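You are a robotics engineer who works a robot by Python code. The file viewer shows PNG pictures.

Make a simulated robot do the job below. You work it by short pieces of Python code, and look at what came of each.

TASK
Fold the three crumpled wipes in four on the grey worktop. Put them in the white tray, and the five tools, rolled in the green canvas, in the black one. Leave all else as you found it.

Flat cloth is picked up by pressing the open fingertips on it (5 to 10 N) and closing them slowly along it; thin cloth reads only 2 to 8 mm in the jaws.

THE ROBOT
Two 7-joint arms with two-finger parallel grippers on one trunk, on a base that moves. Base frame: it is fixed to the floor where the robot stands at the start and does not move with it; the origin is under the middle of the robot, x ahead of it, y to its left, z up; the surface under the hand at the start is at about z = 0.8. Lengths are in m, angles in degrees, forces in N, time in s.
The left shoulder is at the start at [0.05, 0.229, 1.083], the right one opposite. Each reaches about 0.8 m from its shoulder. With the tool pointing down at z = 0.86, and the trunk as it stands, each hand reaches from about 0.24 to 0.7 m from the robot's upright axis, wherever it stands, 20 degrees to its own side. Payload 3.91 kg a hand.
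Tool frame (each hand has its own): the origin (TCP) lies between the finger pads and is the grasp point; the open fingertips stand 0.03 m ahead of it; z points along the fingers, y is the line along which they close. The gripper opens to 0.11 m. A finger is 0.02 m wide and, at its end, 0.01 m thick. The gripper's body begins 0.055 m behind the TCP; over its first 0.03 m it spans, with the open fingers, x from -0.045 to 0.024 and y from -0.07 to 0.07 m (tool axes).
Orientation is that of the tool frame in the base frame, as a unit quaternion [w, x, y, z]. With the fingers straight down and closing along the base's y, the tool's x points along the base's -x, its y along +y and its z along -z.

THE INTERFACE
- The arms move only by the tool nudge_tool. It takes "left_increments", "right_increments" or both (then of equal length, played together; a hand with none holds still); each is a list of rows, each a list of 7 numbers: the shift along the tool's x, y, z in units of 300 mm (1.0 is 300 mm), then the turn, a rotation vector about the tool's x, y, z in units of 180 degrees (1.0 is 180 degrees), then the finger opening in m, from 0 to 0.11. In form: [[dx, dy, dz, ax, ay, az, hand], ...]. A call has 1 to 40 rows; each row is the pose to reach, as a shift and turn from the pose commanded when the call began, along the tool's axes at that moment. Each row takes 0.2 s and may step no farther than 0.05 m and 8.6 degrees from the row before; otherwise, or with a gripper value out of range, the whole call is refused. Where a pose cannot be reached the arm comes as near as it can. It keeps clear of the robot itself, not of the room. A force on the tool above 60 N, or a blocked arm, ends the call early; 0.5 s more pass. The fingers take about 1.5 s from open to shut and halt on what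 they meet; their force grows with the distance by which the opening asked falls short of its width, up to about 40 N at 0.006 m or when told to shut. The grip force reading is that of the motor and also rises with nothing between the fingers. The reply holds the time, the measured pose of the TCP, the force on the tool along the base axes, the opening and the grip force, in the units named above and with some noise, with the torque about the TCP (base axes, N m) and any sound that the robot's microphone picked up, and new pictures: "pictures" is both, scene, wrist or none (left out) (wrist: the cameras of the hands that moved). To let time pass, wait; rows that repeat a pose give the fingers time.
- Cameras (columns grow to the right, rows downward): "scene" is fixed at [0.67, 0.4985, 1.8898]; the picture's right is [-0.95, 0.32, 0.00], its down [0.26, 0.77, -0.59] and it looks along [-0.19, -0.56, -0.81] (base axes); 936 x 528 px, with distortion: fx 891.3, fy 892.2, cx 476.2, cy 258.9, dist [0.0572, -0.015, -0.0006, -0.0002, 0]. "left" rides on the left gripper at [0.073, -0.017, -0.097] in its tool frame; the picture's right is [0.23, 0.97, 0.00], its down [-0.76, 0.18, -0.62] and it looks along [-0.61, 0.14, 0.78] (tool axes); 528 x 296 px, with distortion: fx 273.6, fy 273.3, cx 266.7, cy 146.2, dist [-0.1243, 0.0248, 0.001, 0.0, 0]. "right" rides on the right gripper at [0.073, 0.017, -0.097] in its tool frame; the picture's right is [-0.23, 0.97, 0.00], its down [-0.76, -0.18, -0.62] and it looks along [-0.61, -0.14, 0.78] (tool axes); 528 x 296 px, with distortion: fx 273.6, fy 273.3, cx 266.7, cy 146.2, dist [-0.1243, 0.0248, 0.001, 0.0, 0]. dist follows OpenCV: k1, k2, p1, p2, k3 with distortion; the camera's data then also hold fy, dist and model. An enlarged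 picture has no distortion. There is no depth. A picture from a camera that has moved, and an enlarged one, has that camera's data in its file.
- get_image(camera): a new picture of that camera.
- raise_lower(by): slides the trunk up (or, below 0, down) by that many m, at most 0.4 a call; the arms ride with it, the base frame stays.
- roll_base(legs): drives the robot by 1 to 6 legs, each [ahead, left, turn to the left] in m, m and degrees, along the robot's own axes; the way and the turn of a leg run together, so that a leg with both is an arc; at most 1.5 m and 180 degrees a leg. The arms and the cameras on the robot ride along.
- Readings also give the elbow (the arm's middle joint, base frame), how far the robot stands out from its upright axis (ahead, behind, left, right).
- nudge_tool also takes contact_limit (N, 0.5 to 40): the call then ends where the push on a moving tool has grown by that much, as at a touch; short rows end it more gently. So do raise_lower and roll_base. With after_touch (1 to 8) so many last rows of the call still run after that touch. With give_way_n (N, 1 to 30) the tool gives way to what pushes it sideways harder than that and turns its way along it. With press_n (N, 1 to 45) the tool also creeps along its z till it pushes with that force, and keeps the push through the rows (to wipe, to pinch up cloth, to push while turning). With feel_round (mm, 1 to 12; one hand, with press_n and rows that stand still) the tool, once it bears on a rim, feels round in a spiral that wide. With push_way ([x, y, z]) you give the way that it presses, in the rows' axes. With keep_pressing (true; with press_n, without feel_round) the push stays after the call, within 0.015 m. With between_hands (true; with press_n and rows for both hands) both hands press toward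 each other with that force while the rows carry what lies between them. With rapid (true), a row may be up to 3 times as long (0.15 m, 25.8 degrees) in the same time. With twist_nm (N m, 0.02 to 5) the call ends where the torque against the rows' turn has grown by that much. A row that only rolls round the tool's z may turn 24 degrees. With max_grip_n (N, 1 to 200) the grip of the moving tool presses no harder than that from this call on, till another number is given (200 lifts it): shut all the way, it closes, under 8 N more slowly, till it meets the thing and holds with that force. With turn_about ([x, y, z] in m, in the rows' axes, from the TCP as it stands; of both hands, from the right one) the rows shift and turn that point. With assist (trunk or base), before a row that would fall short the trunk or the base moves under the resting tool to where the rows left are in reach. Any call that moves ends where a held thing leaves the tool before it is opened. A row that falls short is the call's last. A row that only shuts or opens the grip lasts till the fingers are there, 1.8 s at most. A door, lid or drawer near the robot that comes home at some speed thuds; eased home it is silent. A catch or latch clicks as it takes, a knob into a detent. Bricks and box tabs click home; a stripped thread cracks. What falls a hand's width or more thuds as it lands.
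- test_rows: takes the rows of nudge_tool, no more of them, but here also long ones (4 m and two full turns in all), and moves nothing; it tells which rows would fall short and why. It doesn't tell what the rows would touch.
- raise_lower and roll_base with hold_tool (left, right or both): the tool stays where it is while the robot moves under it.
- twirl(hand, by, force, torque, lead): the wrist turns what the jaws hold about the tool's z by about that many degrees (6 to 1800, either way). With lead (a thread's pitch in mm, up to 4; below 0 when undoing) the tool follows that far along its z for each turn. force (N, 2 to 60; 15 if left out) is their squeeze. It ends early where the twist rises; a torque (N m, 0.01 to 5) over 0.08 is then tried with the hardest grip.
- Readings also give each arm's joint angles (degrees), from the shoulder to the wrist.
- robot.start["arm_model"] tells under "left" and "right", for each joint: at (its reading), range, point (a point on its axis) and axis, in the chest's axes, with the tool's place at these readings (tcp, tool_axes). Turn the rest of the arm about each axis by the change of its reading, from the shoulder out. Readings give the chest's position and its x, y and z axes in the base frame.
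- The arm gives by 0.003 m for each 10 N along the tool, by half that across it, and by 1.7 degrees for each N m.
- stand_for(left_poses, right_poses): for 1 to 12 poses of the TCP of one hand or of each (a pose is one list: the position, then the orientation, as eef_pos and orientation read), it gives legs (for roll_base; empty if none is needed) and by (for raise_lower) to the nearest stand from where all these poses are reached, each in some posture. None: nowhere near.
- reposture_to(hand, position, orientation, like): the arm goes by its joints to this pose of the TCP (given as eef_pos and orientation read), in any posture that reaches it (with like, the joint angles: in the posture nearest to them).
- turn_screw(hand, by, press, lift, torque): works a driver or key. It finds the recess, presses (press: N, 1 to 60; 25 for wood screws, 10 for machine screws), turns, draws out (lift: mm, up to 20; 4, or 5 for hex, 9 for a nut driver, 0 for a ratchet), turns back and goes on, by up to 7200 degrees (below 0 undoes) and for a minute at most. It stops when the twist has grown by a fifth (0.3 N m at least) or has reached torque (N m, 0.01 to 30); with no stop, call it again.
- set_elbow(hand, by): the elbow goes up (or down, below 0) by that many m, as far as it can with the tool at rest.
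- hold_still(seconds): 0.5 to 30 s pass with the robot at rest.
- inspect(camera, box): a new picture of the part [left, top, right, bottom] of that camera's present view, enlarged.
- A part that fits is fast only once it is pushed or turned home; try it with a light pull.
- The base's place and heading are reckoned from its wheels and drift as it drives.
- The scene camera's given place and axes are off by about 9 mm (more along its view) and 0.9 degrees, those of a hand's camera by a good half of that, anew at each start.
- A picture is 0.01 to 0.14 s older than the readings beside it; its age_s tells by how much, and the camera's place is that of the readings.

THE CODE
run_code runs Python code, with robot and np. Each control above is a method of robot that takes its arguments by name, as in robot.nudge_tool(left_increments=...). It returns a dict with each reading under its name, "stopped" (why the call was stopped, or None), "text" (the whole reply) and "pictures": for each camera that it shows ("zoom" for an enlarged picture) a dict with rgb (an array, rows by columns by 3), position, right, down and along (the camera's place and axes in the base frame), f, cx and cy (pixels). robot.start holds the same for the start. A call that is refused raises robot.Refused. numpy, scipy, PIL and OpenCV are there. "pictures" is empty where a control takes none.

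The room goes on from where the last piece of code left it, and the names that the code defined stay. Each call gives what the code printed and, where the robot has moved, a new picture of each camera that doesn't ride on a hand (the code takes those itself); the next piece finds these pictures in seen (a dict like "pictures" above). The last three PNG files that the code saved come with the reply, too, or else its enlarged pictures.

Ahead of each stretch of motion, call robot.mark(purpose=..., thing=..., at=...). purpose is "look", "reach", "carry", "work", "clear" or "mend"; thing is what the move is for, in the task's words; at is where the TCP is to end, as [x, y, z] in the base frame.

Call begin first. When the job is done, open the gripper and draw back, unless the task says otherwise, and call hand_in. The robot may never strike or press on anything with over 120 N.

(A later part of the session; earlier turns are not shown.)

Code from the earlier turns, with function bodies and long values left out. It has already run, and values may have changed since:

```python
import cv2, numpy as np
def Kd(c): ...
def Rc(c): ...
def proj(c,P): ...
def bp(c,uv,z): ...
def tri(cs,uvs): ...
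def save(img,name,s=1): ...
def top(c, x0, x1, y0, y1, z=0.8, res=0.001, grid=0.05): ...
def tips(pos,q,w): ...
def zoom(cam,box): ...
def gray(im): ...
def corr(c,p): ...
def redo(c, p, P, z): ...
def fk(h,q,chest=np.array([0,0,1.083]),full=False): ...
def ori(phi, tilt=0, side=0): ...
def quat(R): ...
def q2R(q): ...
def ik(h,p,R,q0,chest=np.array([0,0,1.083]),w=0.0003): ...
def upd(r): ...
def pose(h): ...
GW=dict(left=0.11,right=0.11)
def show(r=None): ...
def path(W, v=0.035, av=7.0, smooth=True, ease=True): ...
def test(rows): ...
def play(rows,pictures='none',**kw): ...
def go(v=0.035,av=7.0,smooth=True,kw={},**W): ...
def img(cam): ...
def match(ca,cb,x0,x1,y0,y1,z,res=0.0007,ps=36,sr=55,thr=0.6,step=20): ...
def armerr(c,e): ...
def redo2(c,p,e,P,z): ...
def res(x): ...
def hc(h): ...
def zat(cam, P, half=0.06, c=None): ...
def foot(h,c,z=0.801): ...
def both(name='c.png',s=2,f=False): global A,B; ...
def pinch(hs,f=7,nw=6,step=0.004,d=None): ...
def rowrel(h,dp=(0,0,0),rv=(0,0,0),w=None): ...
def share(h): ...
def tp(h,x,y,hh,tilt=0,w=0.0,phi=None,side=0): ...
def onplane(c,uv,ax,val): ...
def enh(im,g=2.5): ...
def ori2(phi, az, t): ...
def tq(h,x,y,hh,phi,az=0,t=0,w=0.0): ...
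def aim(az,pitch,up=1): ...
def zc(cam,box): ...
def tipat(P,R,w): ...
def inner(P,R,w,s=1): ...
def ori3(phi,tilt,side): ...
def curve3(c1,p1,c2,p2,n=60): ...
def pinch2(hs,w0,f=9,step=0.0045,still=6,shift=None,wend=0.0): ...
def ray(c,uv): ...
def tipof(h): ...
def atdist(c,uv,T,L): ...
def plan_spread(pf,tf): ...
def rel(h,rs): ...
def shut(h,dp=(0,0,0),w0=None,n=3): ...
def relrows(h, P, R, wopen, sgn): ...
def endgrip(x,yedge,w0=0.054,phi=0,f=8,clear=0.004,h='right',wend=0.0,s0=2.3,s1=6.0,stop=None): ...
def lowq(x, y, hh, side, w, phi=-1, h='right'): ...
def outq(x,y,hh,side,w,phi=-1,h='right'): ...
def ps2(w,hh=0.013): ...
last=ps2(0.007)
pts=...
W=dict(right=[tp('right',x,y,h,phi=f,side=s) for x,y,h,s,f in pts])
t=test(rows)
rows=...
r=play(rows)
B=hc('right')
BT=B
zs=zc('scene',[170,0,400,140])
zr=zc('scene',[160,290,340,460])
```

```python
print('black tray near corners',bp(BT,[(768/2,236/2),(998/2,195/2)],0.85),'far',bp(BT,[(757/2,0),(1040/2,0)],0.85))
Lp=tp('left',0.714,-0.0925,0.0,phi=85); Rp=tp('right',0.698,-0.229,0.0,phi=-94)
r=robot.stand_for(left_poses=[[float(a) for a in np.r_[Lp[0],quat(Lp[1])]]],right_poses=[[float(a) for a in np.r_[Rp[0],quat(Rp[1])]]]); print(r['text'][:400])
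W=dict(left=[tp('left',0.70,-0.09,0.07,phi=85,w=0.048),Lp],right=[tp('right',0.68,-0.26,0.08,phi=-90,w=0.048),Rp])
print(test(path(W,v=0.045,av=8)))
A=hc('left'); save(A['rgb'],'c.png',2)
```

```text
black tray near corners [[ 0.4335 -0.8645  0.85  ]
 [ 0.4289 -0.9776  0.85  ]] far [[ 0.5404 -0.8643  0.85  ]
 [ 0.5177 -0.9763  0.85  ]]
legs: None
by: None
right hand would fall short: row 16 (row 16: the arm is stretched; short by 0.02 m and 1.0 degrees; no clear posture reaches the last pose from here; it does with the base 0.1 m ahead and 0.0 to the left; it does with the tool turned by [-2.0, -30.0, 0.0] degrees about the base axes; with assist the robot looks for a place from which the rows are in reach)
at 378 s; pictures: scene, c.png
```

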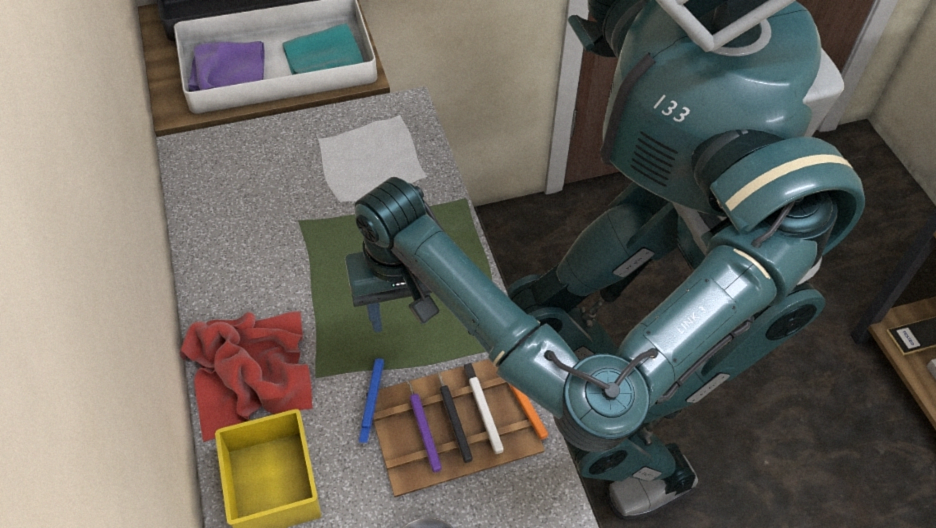

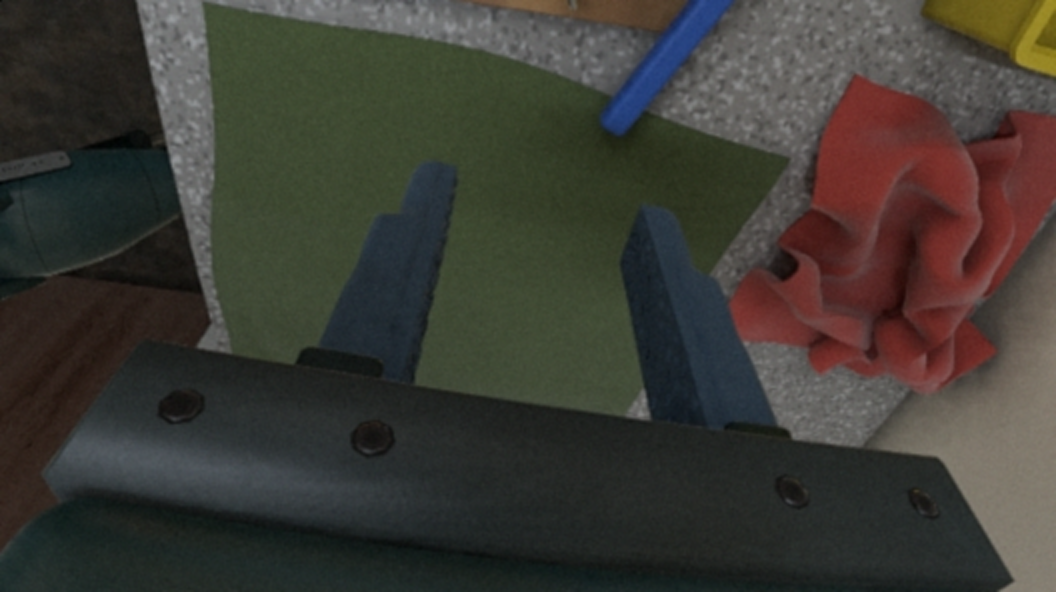

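```python
W=dict(left=[tp('left',0.63,-0.105,0.085,phi=85,w=0.048),tp('left',0.711,-0.094,0.04,phi=85,w=0.048)],
       right=[tp('right',0.60,-0.54,0.12,phi=-48,w=0.048),tp('right',0.675,-0.31,0.07,phi=-93,w=0.048)])
rows=path(W,v=0.042,av=8); t=test(rows); print(t)
if 'every' in t:
    robot.mark(purpose='reach',thing='red wipe',at=[float(a) for a in W['left'][-1][0]])
    r=play(rows); show(r)
both('c.png',2,True)
save(top(A,0.65,0.79,-0.16,-0.03,0.802,0.00025,0.01),'t.png')
```

```text
every row is in reach
TXT ["left joints allow a turn about the tool's z of: [280.0, -60.0]", "right joints allow a turn about the tool's z of: [40.0, -300.0]"]
left [ 0.711  -0.094   0.8667] z [-0. -0. -1.] phi 85 w 0.0481 gf 0.2 F [-0.1, 0.1, 0.1] elb [0.432, 0.017, 1.058] q [84.0, 4.7, -78.2, 30.7, -102.7, 90.5, 110.4]
right [ 0.6757 -0.3093  0.9043] z [-0.01 -0.   -1.  ] phi -93 w 0.0464 gf 0.1 F [0.2, 0.1, 0.4] elb [0.431, -0.4798, 1.063] q [84.6, 9.6, -75.2, 49.5, -103.0, 97.3, 131.6]
t 381.3 base [0.0712, -0.2197, 0.2] out [0.7, 0.3, 0.3, 0.33] chest [0.0729, -0.2187, 1.0866]
at 381 s; pictures: scene, c.png, t.png
```

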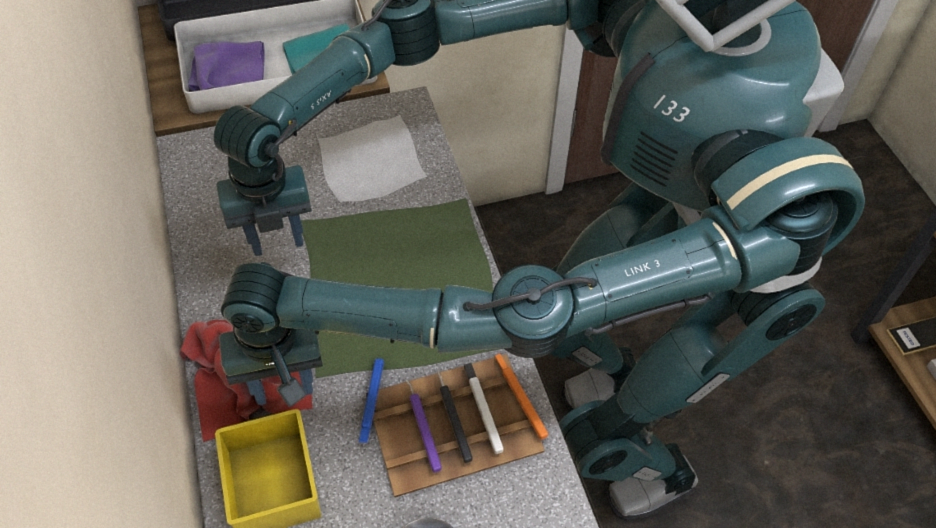

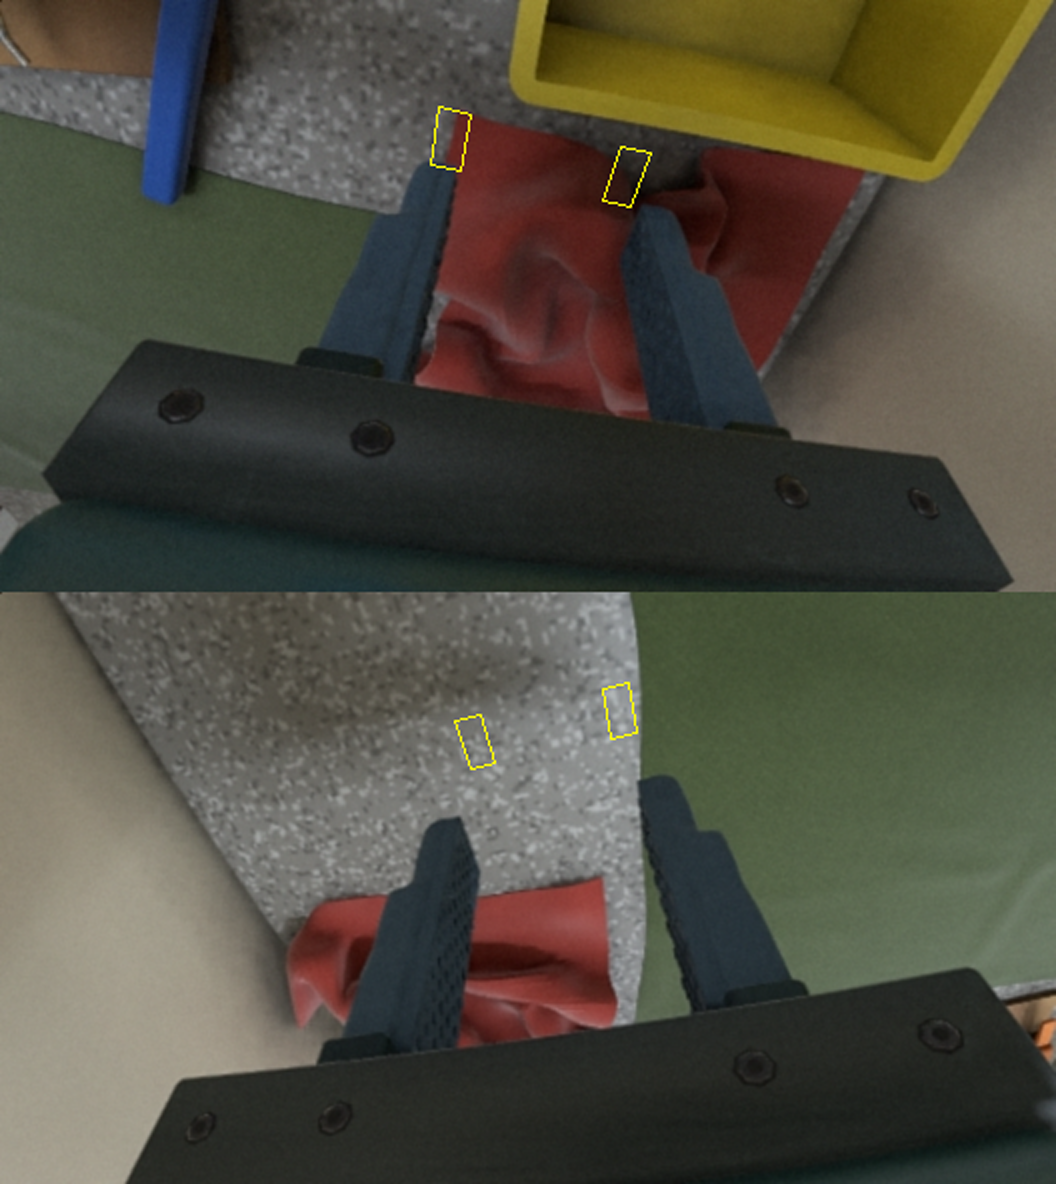

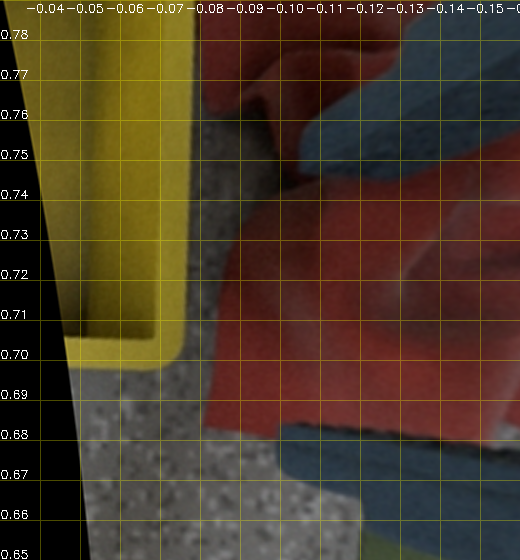

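```python
W=dict(left=[tp('left',0.7115,-0.0955,0.009,phi=83,w=0.048)])
robot.mark(purpose='reach',thing='red wipe',at=[float(a) for a in W['left'][-1][0]])
go(v=0.022,**W)
A=hc('left'); save(foot('left',A),'a.png',2)
def pinch3(h,w0,wend=0.0,f=9,step=0.0045,still=5,drift=(-0.004,0,0)):
    ws=list(np.arange(w0-step,max(wend,0.008),-step)); n=len(ws); d=np.array(drift)
    rows=[rowrel(h,w=w0)]*still+[rowrel(h,dp=d*(i+1)/n,w=w) for i,w in enumerate(ws)]
    rows+=[rowrel(h,dp=d,w=wend)]*2
    r=upd(robot.nudge_tool(pictures='none',press_n=f,**{h+'_increments':rows})); GW[h]=wend; show(r); return r
pinch3('left',0.048)
both('c.png',2)
za=zc('left',[215,45,345,165]); save(enh(za['rgb'],1.6),'za.png',2)
```

```text
TXT ["left joints allow a turn about the tool's z of: [280.0, -60.0]"]
left [ 0.7114 -0.0955  0.8349] z [ 0.  0. -1.] phi 83 w 0.0481 gf 0.1 F [-0.1, 0.6, 0.5] elb [0.43, 0.0087, 1.044] q [81.4, 3.2, -79.2, 28.1, -103.5, 87.2, 107.4]
right [ 0.6752 -0.3094  0.9043] z [-0.01 -0.   -1.  ] phi -93 w 0.0464 gf 0.0 F [-0.2, 0.1, 0.4] elb [0.431, -0.4801, 1.0621] q [84.5, 9.8, -75.2, 49.8, -103.0, 97.3, 131.6]
t 382.3 base [0.0712, -0.2197, 0.2] out [0.7, 0.3, 0.3, 0.33] chest [0.0729, -0.2186, 1.0866]
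TXT ["left joints allow a turn about the tool's z of: [280.0, -60.0]"]
left [ 0.7091 -0.0961  0.8281] z [ 0.01  0.   -1.  ] phi 83 w 0.0032 gf 6.1 F [1.3, 1.0, 8.9] elb [0.4291, 0.015, 1.0389] q [80.5, 4.3, -79.4, 30.5, -103.7, 86.4, 108.6]
right [ 0.6748 -0.3098  0.9047] z [-0.01 -0.   -1.  ] phi -93 w 0.0464 gf 0.0 F [-0.1, 0.2, 0.3] elb [0.4311, -0.481, 1.0619] q [84.5, 9.8, -75.2, 49.8, -103.0, 97.3, 131.6]
t 391.9 base [0.0712, -0.2197, 0.2] out [0.7, 0.3, 0.3, 0.33] chest [0.0722, -0.2187, 1.0866]
at 392 s; pictures: scene, a.png, c.png, za.png
```

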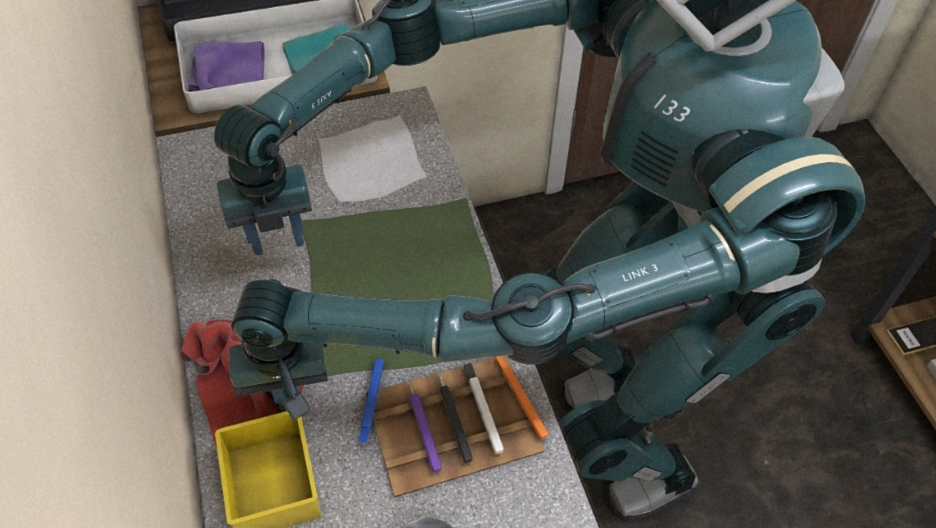

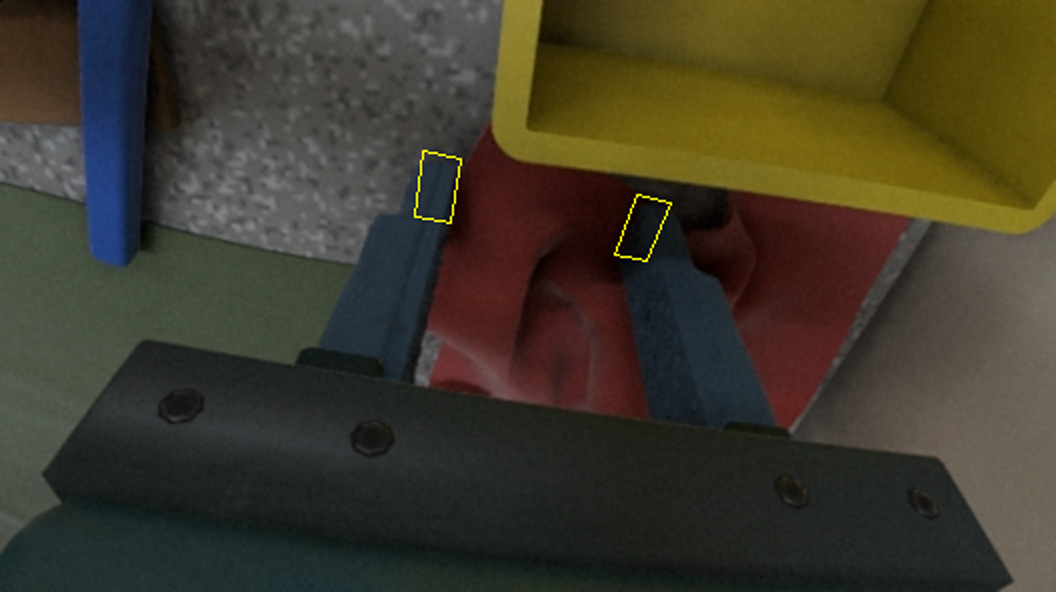

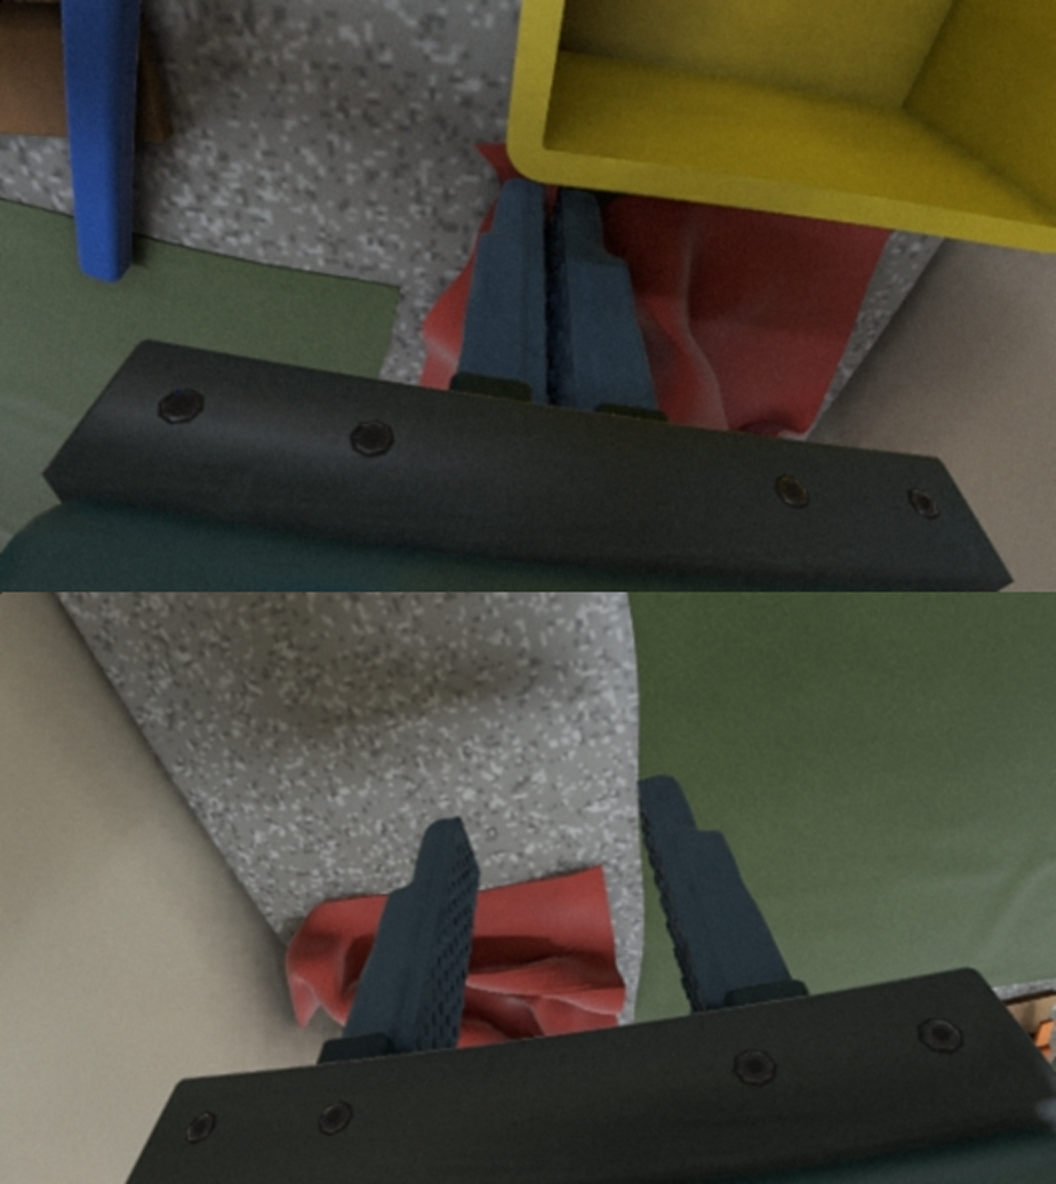

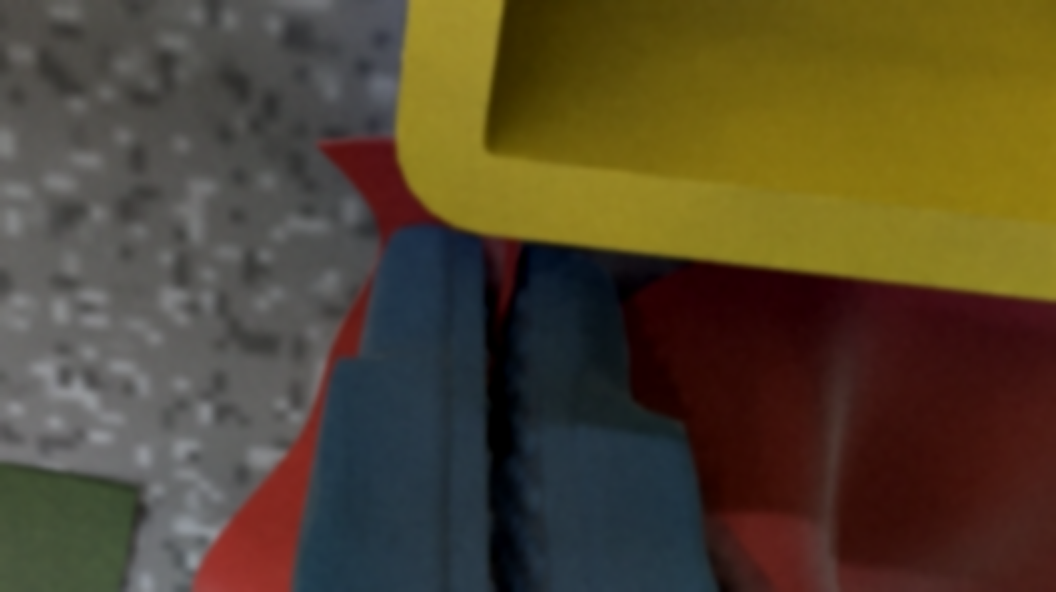

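```python
W=dict(left=[tp('left',0.704,-0.095,0.014,phi=84),tp('left',0.688,-0.09,0.028,phi=86)])
robot.mark(purpose='reach',thing='red wipe',at=[0.697,-0.232,0.84])
go(v=0.02,**W)
r=upd(robot.roll_base(legs=[[0.001,0.072,0]],hold_tool='left')); show(r)
both('c.png',2,True)
save(top(B,0.63,0.77,-0.29,-0.16,0.802,0.00025,0.01),'t.png')
```

```text
TXT ["left joints allow a turn about the tool's z of: [290.0, -50.0]"]
left [ 0.6867 -0.089   0.849 ] z [-0.01 -0.   -1.  ] phi 86 w 0.0029 gf 4.7 F [0.0, 0.1, 0.6] elb [0.4261, 0.0571, 1.041] q [80.8, 12.2, -78.6, 46.0, -102.5, 90.9, 118.7]
right [ 0.6753 -0.3098  0.9044] z [-0.01 -0.   -1.  ] phi -93 w 0.0464 gf 0.2 F [-0.4, 0.4, 0.2] elb [0.4311, -0.481, 1.0619] q [84.5, 9.8, -75.2, 49.8, -103.0, 97.3, 131.6]
t 392.9 base [0.0712, -0.2197, 0.2] out [0.67, 0.3, 0.34, 0.33] chest [0.0727, -0.2186, 1.0866]
left [ 0.6863 -0.0909  0.8491] z [-0.01 -0.   -1.  ] phi 86 w 0.0029 gf 3.8 F [-0.2, 0.6, 0.5] elb [0.431, 0.0649, 1.0461] q [81.8, 0.4, -79.2, 35.8, -102.9, 90.0, 120.5]
right [ 0.6754 -0.2392  0.9042] z [-0.01 -0.   -1.  ] phi -93 w 0.0464 gf 0.1 F [0.0, -0.1, 0.5] elb [0.4309, -0.4089, 1.062] q [84.5, 9.8, -75.2, 49.8, -103.0, 97.3, 131.6]
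t 395.0 base [0.0731, -0.1459, -0.1] out [0.67, 0.3, 0.3, 0.33] chest [0.0735, -0.1472, 1.0867]
at 395 s; pictures: scene, c.png, t.png
```

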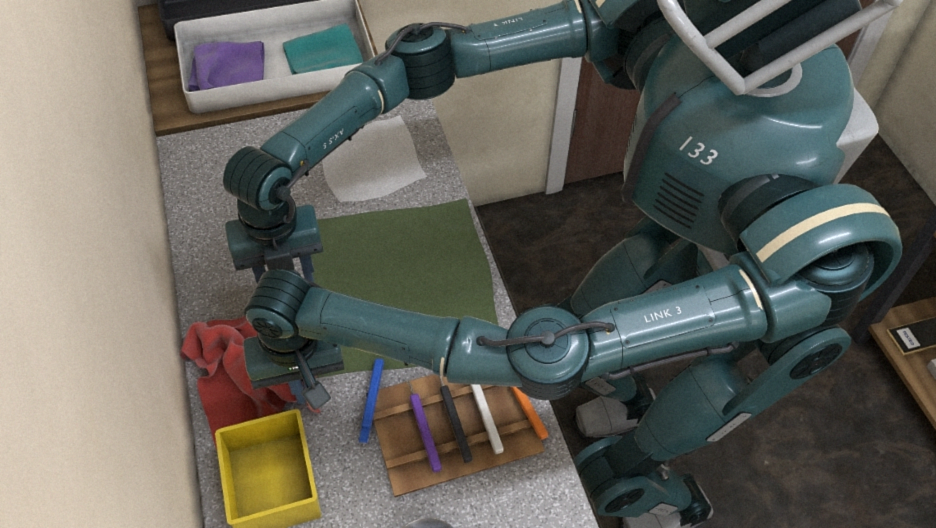

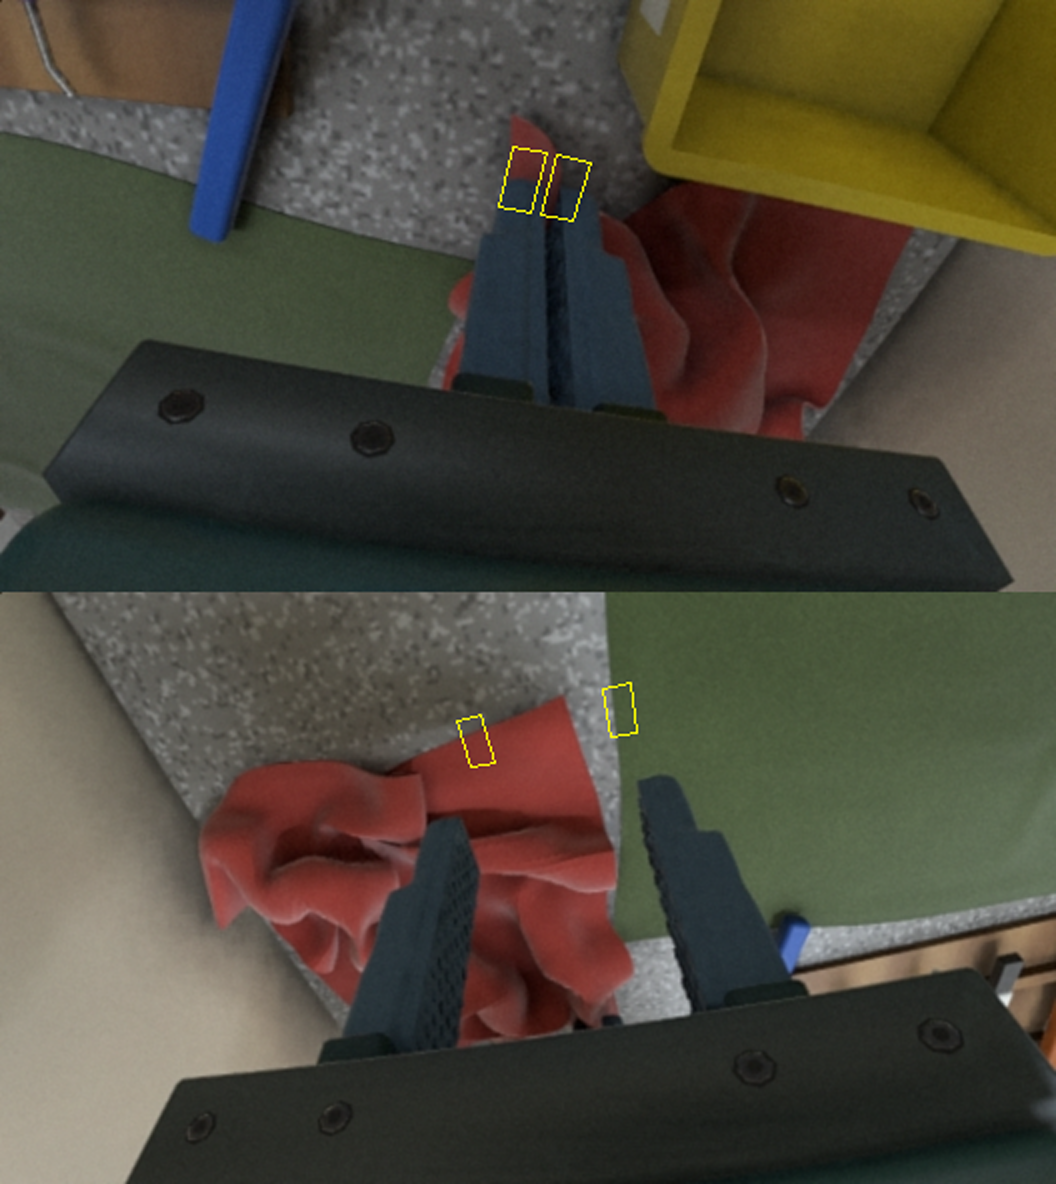

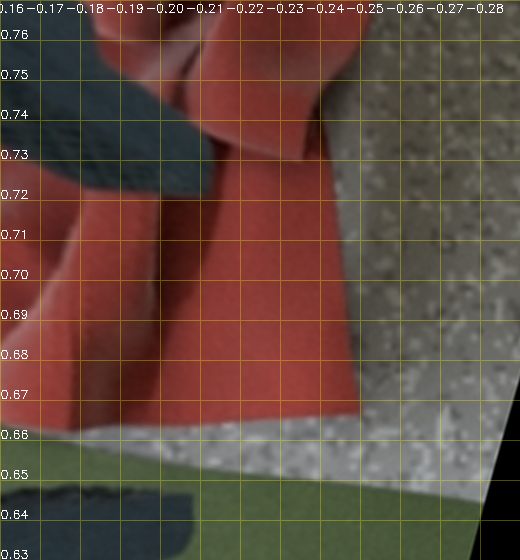

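```python
pl=pose('left')
W=dict(right=[tp('right',0.686,-0.239,0.03,phi=-85,w=0.047),tp('right',0.6935,-0.2375,0.008,phi=-82.5,w=0.047)],left=[(pl[0],pl[1],0.0)]*2)
robot.mark(purpose='reach',thing='red wipe',at=[float(a) for a in W['right'][-1][0]])
go(v=0.022,kw=dict(max_grip_n=35),**W)
both('c.png',2,True)
```

```text
TXT ["left joints allow a turn about the tool's z of: [290.0, -50.0]", "right joints allow a turn about the tool's z of: [60.0, -280.0]"]
left [ 0.6864 -0.0906  0.8491] z [-0.01 -0.   -1.  ] phi 86 w 0.0023 gf 39.7 F [-0.3, 0.7, 0.5] elb [0.431, 0.0649, 1.0461] q [81.8, 0.4, -79.2, 35.8, -102.9, 90.0, 120.5]
right [ 0.6935 -0.2373  0.8423] z [-0.  0. -1.] phi -82 w 0.0464 gf 0.1 F [-0.2, 0.0, 0.2] elb [0.43, -0.3828, 1.0399] q [80.5, 5.0, -77.7, 38.5, -104.6, 89.6, 115.0]
t 396.4 base [0.0732, -0.1458, -0.1] out [0.68, 0.3, 0.3, 0.3] chest [0.0736, -0.1469, 1.0867]
at 396 s; pictures: scene, c.png
```

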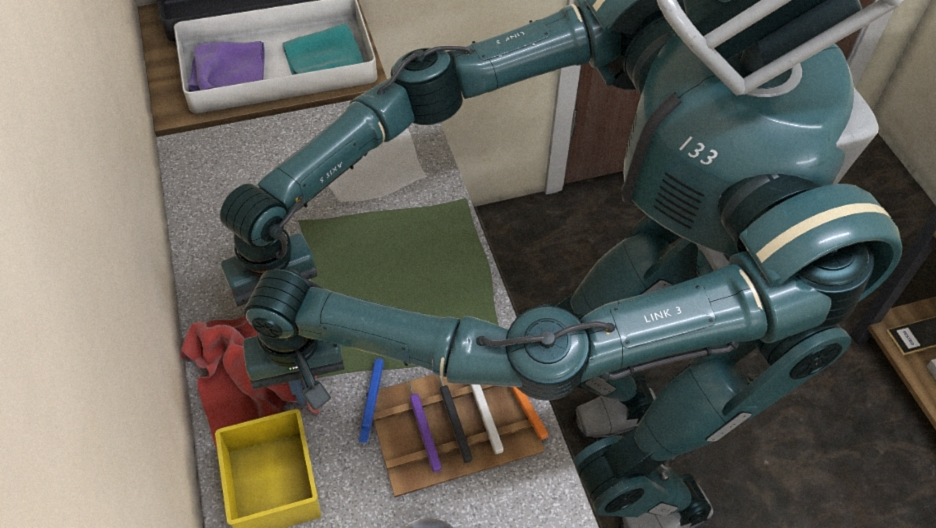

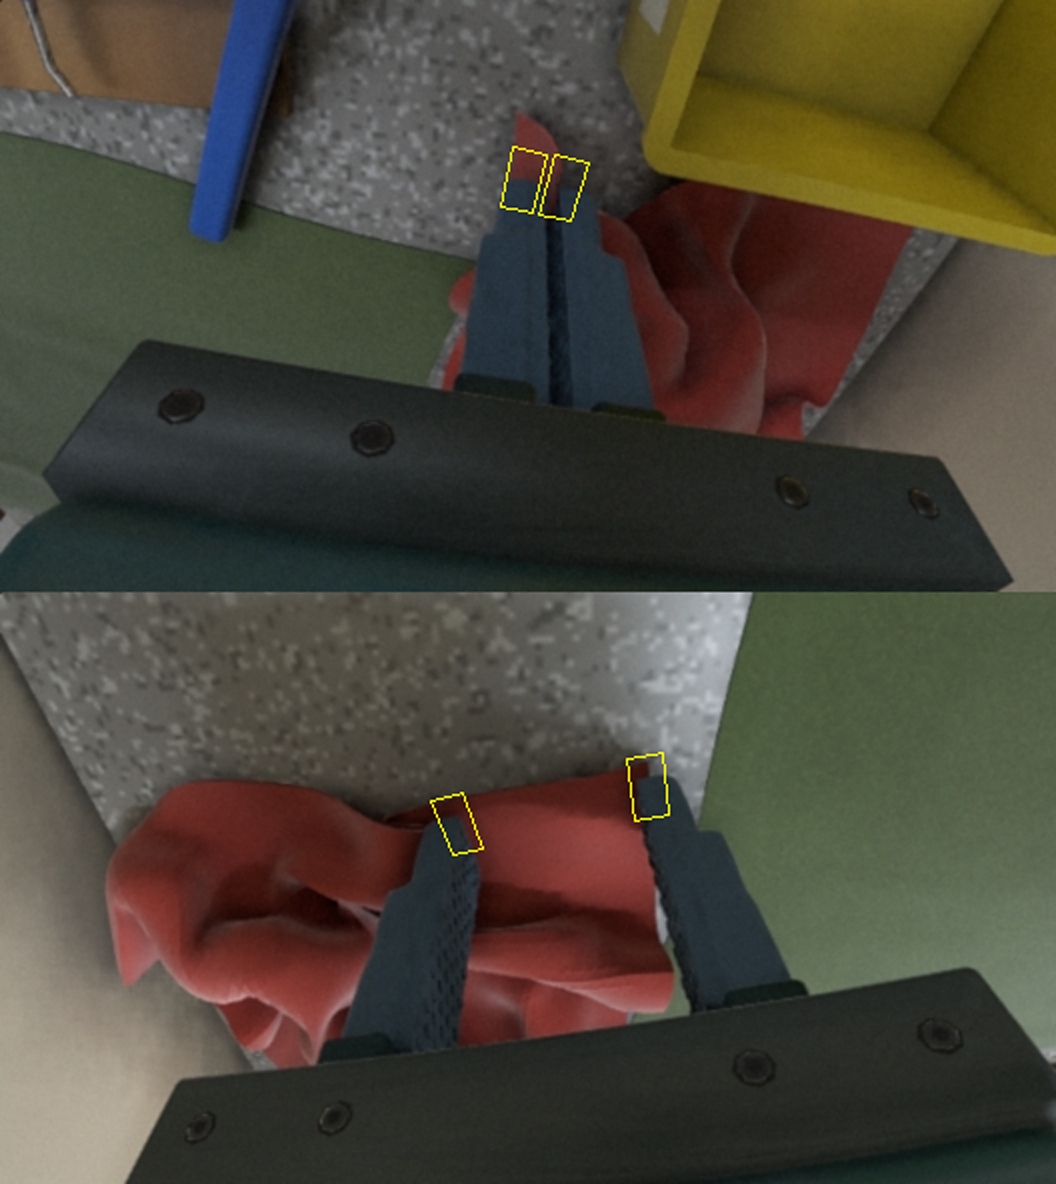

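```python
pinch3('right',0.047,step=0.004,drift=(-0.011,-0.0013,0))
both('c.png',2)
zb=zc('right',[215,60,345,180]); save(enh(zb['rgb'],1.4),'zb.png',2)
```

```text
TXT ["right joints allow a turn about the tool's z of: [50.0, -290.0]"]
left [ 0.686  -0.0905  0.8495] z [-0.01 -0.01 -1.  ] phi 86 w 0.0023 gf 39.9 F [-0.3, 0.3, 0.5] elb [0.431, 0.0649, 1.0461] q [81.8, 0.4, -79.2, 35.8, -102.9, 89.9, 120.5]
right [ 0.6833 -0.2379  0.8367] z [ 0.    0.01 -1.  ] phi -82 w 0.0023 gf 40.4 F [1.1, 0.3, 9.1] elb [0.428, -0.3989, 1.033] q [79.2, 7.8, -77.9, 44.6, -104.8, 89.4, 118.2]
t 399.9 base [0.0731, -0.1458, -0.1] out [0.67, 0.3, 0.3, 0.32] chest [0.0728, -0.1465, 1.0869]
at 400 s; pictures: scene, c.png, zb.png
```

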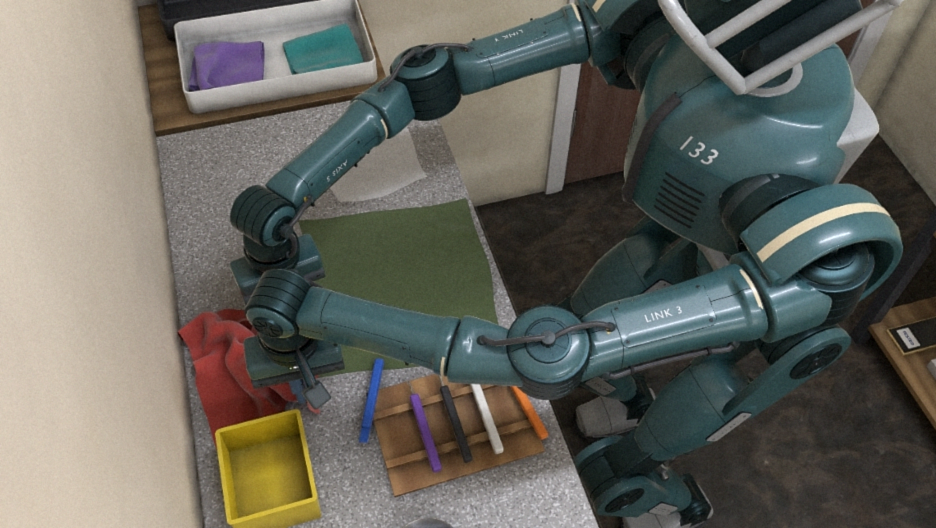

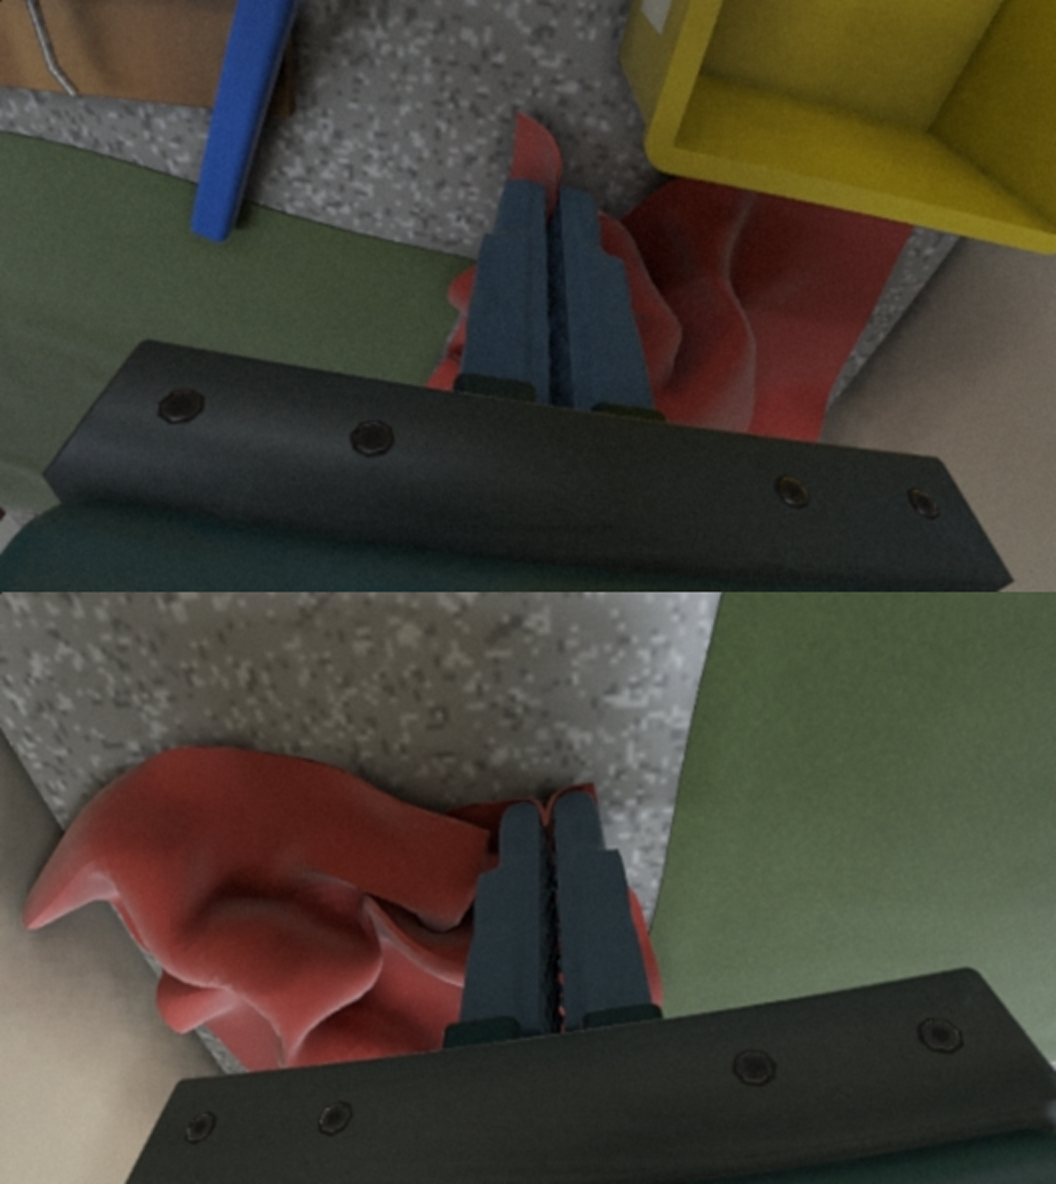

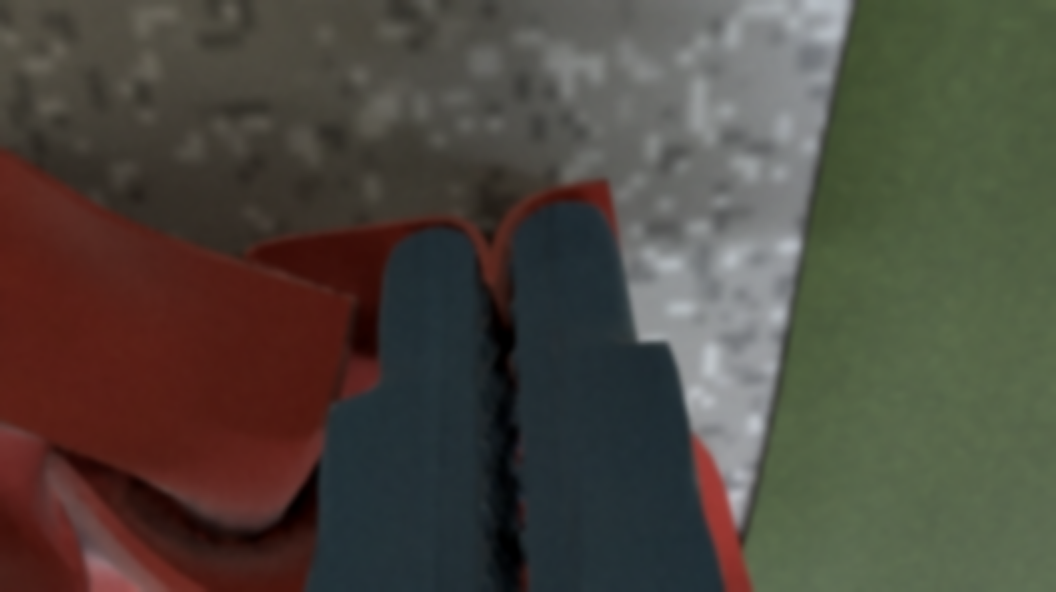

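```python
W=dict(left=[tp('left',0.68,-0.11,0.09,tilt=3,phi=88),tp('left',0.65,-0.165,0.185,tilt=12,phi=90),tp('left',0.615,-0.215,0.24,tilt=15,phi=90)],
       right=[tp('right',0.678,-0.275,0.08,tilt=3,phi=-86),tp('right',0.65,-0.35,0.185,tilt=12,phi=-90),tp('right',0.615,-0.41,0.24,tilt=15,phi=-90)])
rows=path(W,v=0.028,av=7); t=test(rows); print(t)
if 'every' in t:
    robot.mark(purpose='work',thing='red wipe',at=[float(a) for a in W['right'][-1][0]])
    r=play(rows); show(r)
both('c.png',2)
zs=zc('scene',[170,130,390,370]); save(zs['rgb'],'z.png')
```

```text
every row is in reach
TXT ["left joints allow a turn about the tool's z of: [320.0, -20.0]", "right joints allow a turn about the tool's z of: [40.0, -300.0]"]
left [ 0.6078 -0.2151  1.0642] z [ 0.26  0.   -0.97] phi 90 w 0.0023 gf 39.6 F [0.1, 0.3, 0.1] elb [0.4239, 0.036, 1.1519] q [101.0, -5.1, -73.9, 58.8, -102.0, 101.9, 152.1]
right [ 0.6069 -0.4093  1.0699] z [ 0.26 -0.01 -0.97] phi -90 w 0.0023 gf 39.8 F [0.4, -0.2, 0.2] elb [0.351, -0.5841, 1.124] q [97.5, 45.5, -70.3, 88.1, -96.2, 104.5, 130.6]
t 403.0 base [0.0732, -0.1458, -0.1] out [0.58, 0.3, 0.3, 0.51] chest [0.0737, -0.1467, 1.0875]
at 405 s; pictures: scene, c.png, z.png
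```

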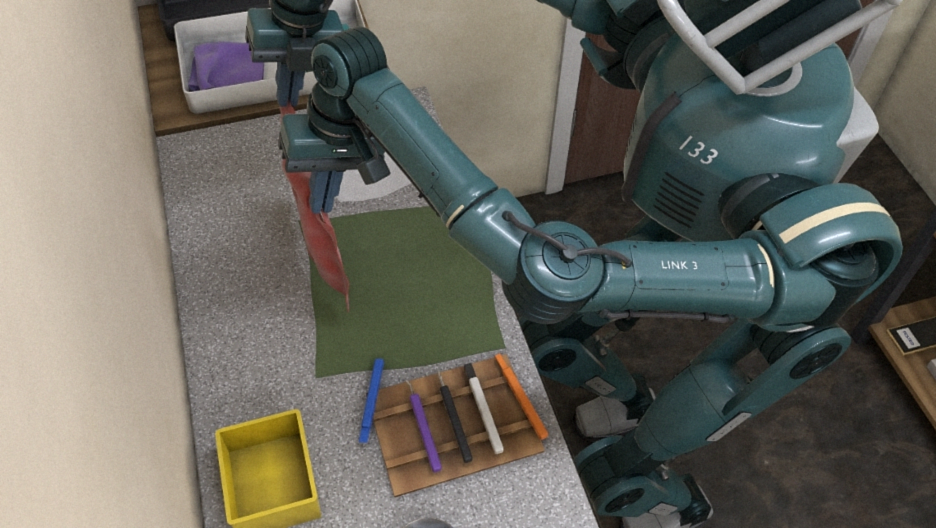

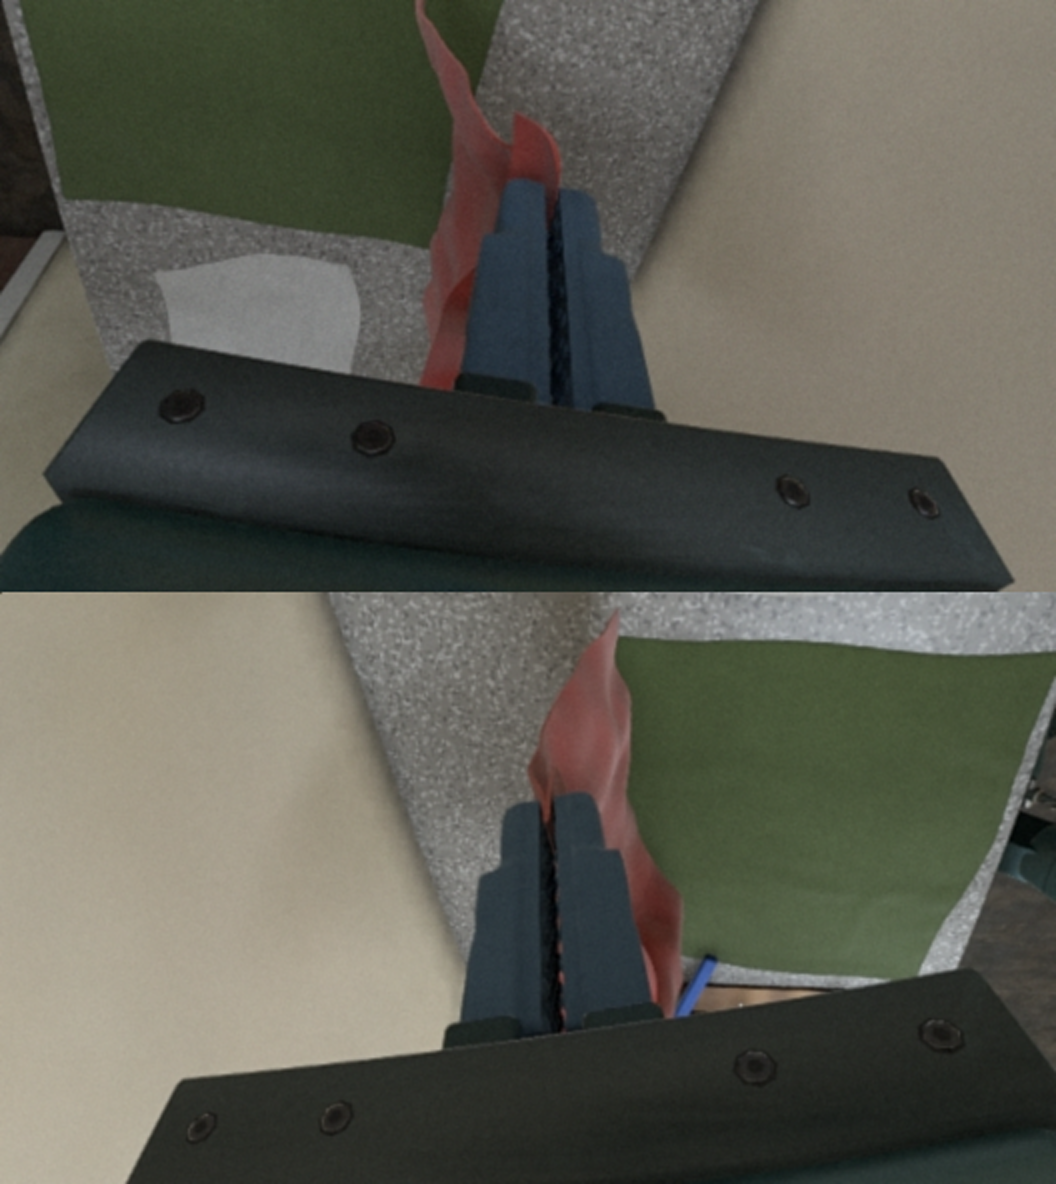

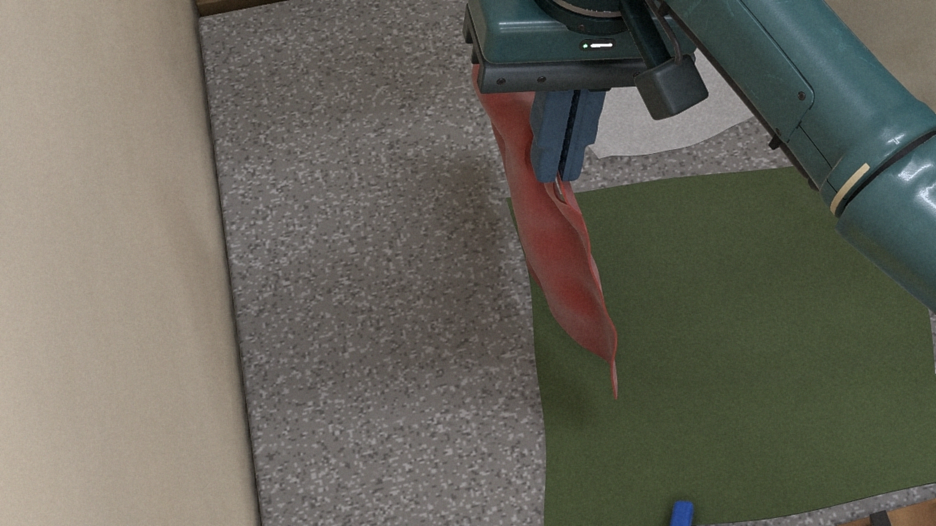

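```python
print('left bottom',tri([A,zs],[(417/2,0),(616,399)]),tri([A,zs],[(420/2,12/2),(615,358)]))
for z_ in (0.82,0.83,0.84,0.85): print(z_,bp(zs,(616,399),z_),bp(B,(616/2,15/2),z_))
print(tipof('left'),tipof('right'))
print('left tip flap',tri([A,zs],[(516/2,113/2),(565,203)]))
zs2=zc('scene',[270,180,370,320]); save(enh(zs2['rgb'],1.5),'z0.png')
robot.mark(purpose='carry',thing='red wipe',at=[0.607,-0.585,1.07])
r=upd(robot.roll_base(legs=[[0.0,-0.178,0]])); show(r)
both('c.png',2)
zs=zc('scene',[170,10,370,240]); save(zs['rgb'],'z.png')
```

```text
left bottom (array([ 0.6017, -0.2164,  0.7965]), [array([1.2, 0.7]), array([2.5, 0.3])]) (array([ 0.5985, -0.211 ,  0.85  ]), [array([1.3, 0.8]), array([2.4, 0.3])])
0.82 [[ 0.6047 -0.2016  0.82  ]] [[ 0.6272 -0.419   0.82  ]]
0.83 [[ 0.6054 -0.1949  0.83  ]] [[ 0.6255 -0.421   0.83  ]]
0.84 [[ 0.606  -0.1883  0.84  ]] [[ 0.6238 -0.423   0.84  ]]
0.85 [[ 0.6067 -0.1817  0.85  ]] [[ 0.6222 -0.425   0.85  ]]
[ 0.6155 -0.2151  1.0352] [ 0.6146 -0.4096  1.0409]
left tip flap (array([ 0.6098, -0.1966,  1.0225]), [array([6.3, 8.4]), array([8.4, 5.5])])
left [ 0.6078 -0.3944  1.0644] z [ 0.26 -0.   -0.97] phi 90 w 0.0023 gf 40.0 F [0.2, 0.3, 0.0] elb [0.4252, -0.1429, 1.1518] q [101.1, -5.1, -73.9, 58.8, -102.0, 102.0, 152.1]
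right [ 0.6068 -0.5885  1.0694] z [ 0.26 -0.01 -0.97] phi -90 w 0.0023 gf 39.9 F [0.0, 0.3, 0.2] elb [0.3511, -0.7621, 1.124] q [97.5, 45.5, -70.3, 88.1, -96.2, 104.5, 130.7]
t 406.8 base [0.0785, -0.3239, 0.0] out [0.58, 0.3, 0.3, 0.51] chest [0.0738, -0.3247, 1.0874]
at 407 s; pictures: scene, z0.png, c.png, z.png
```

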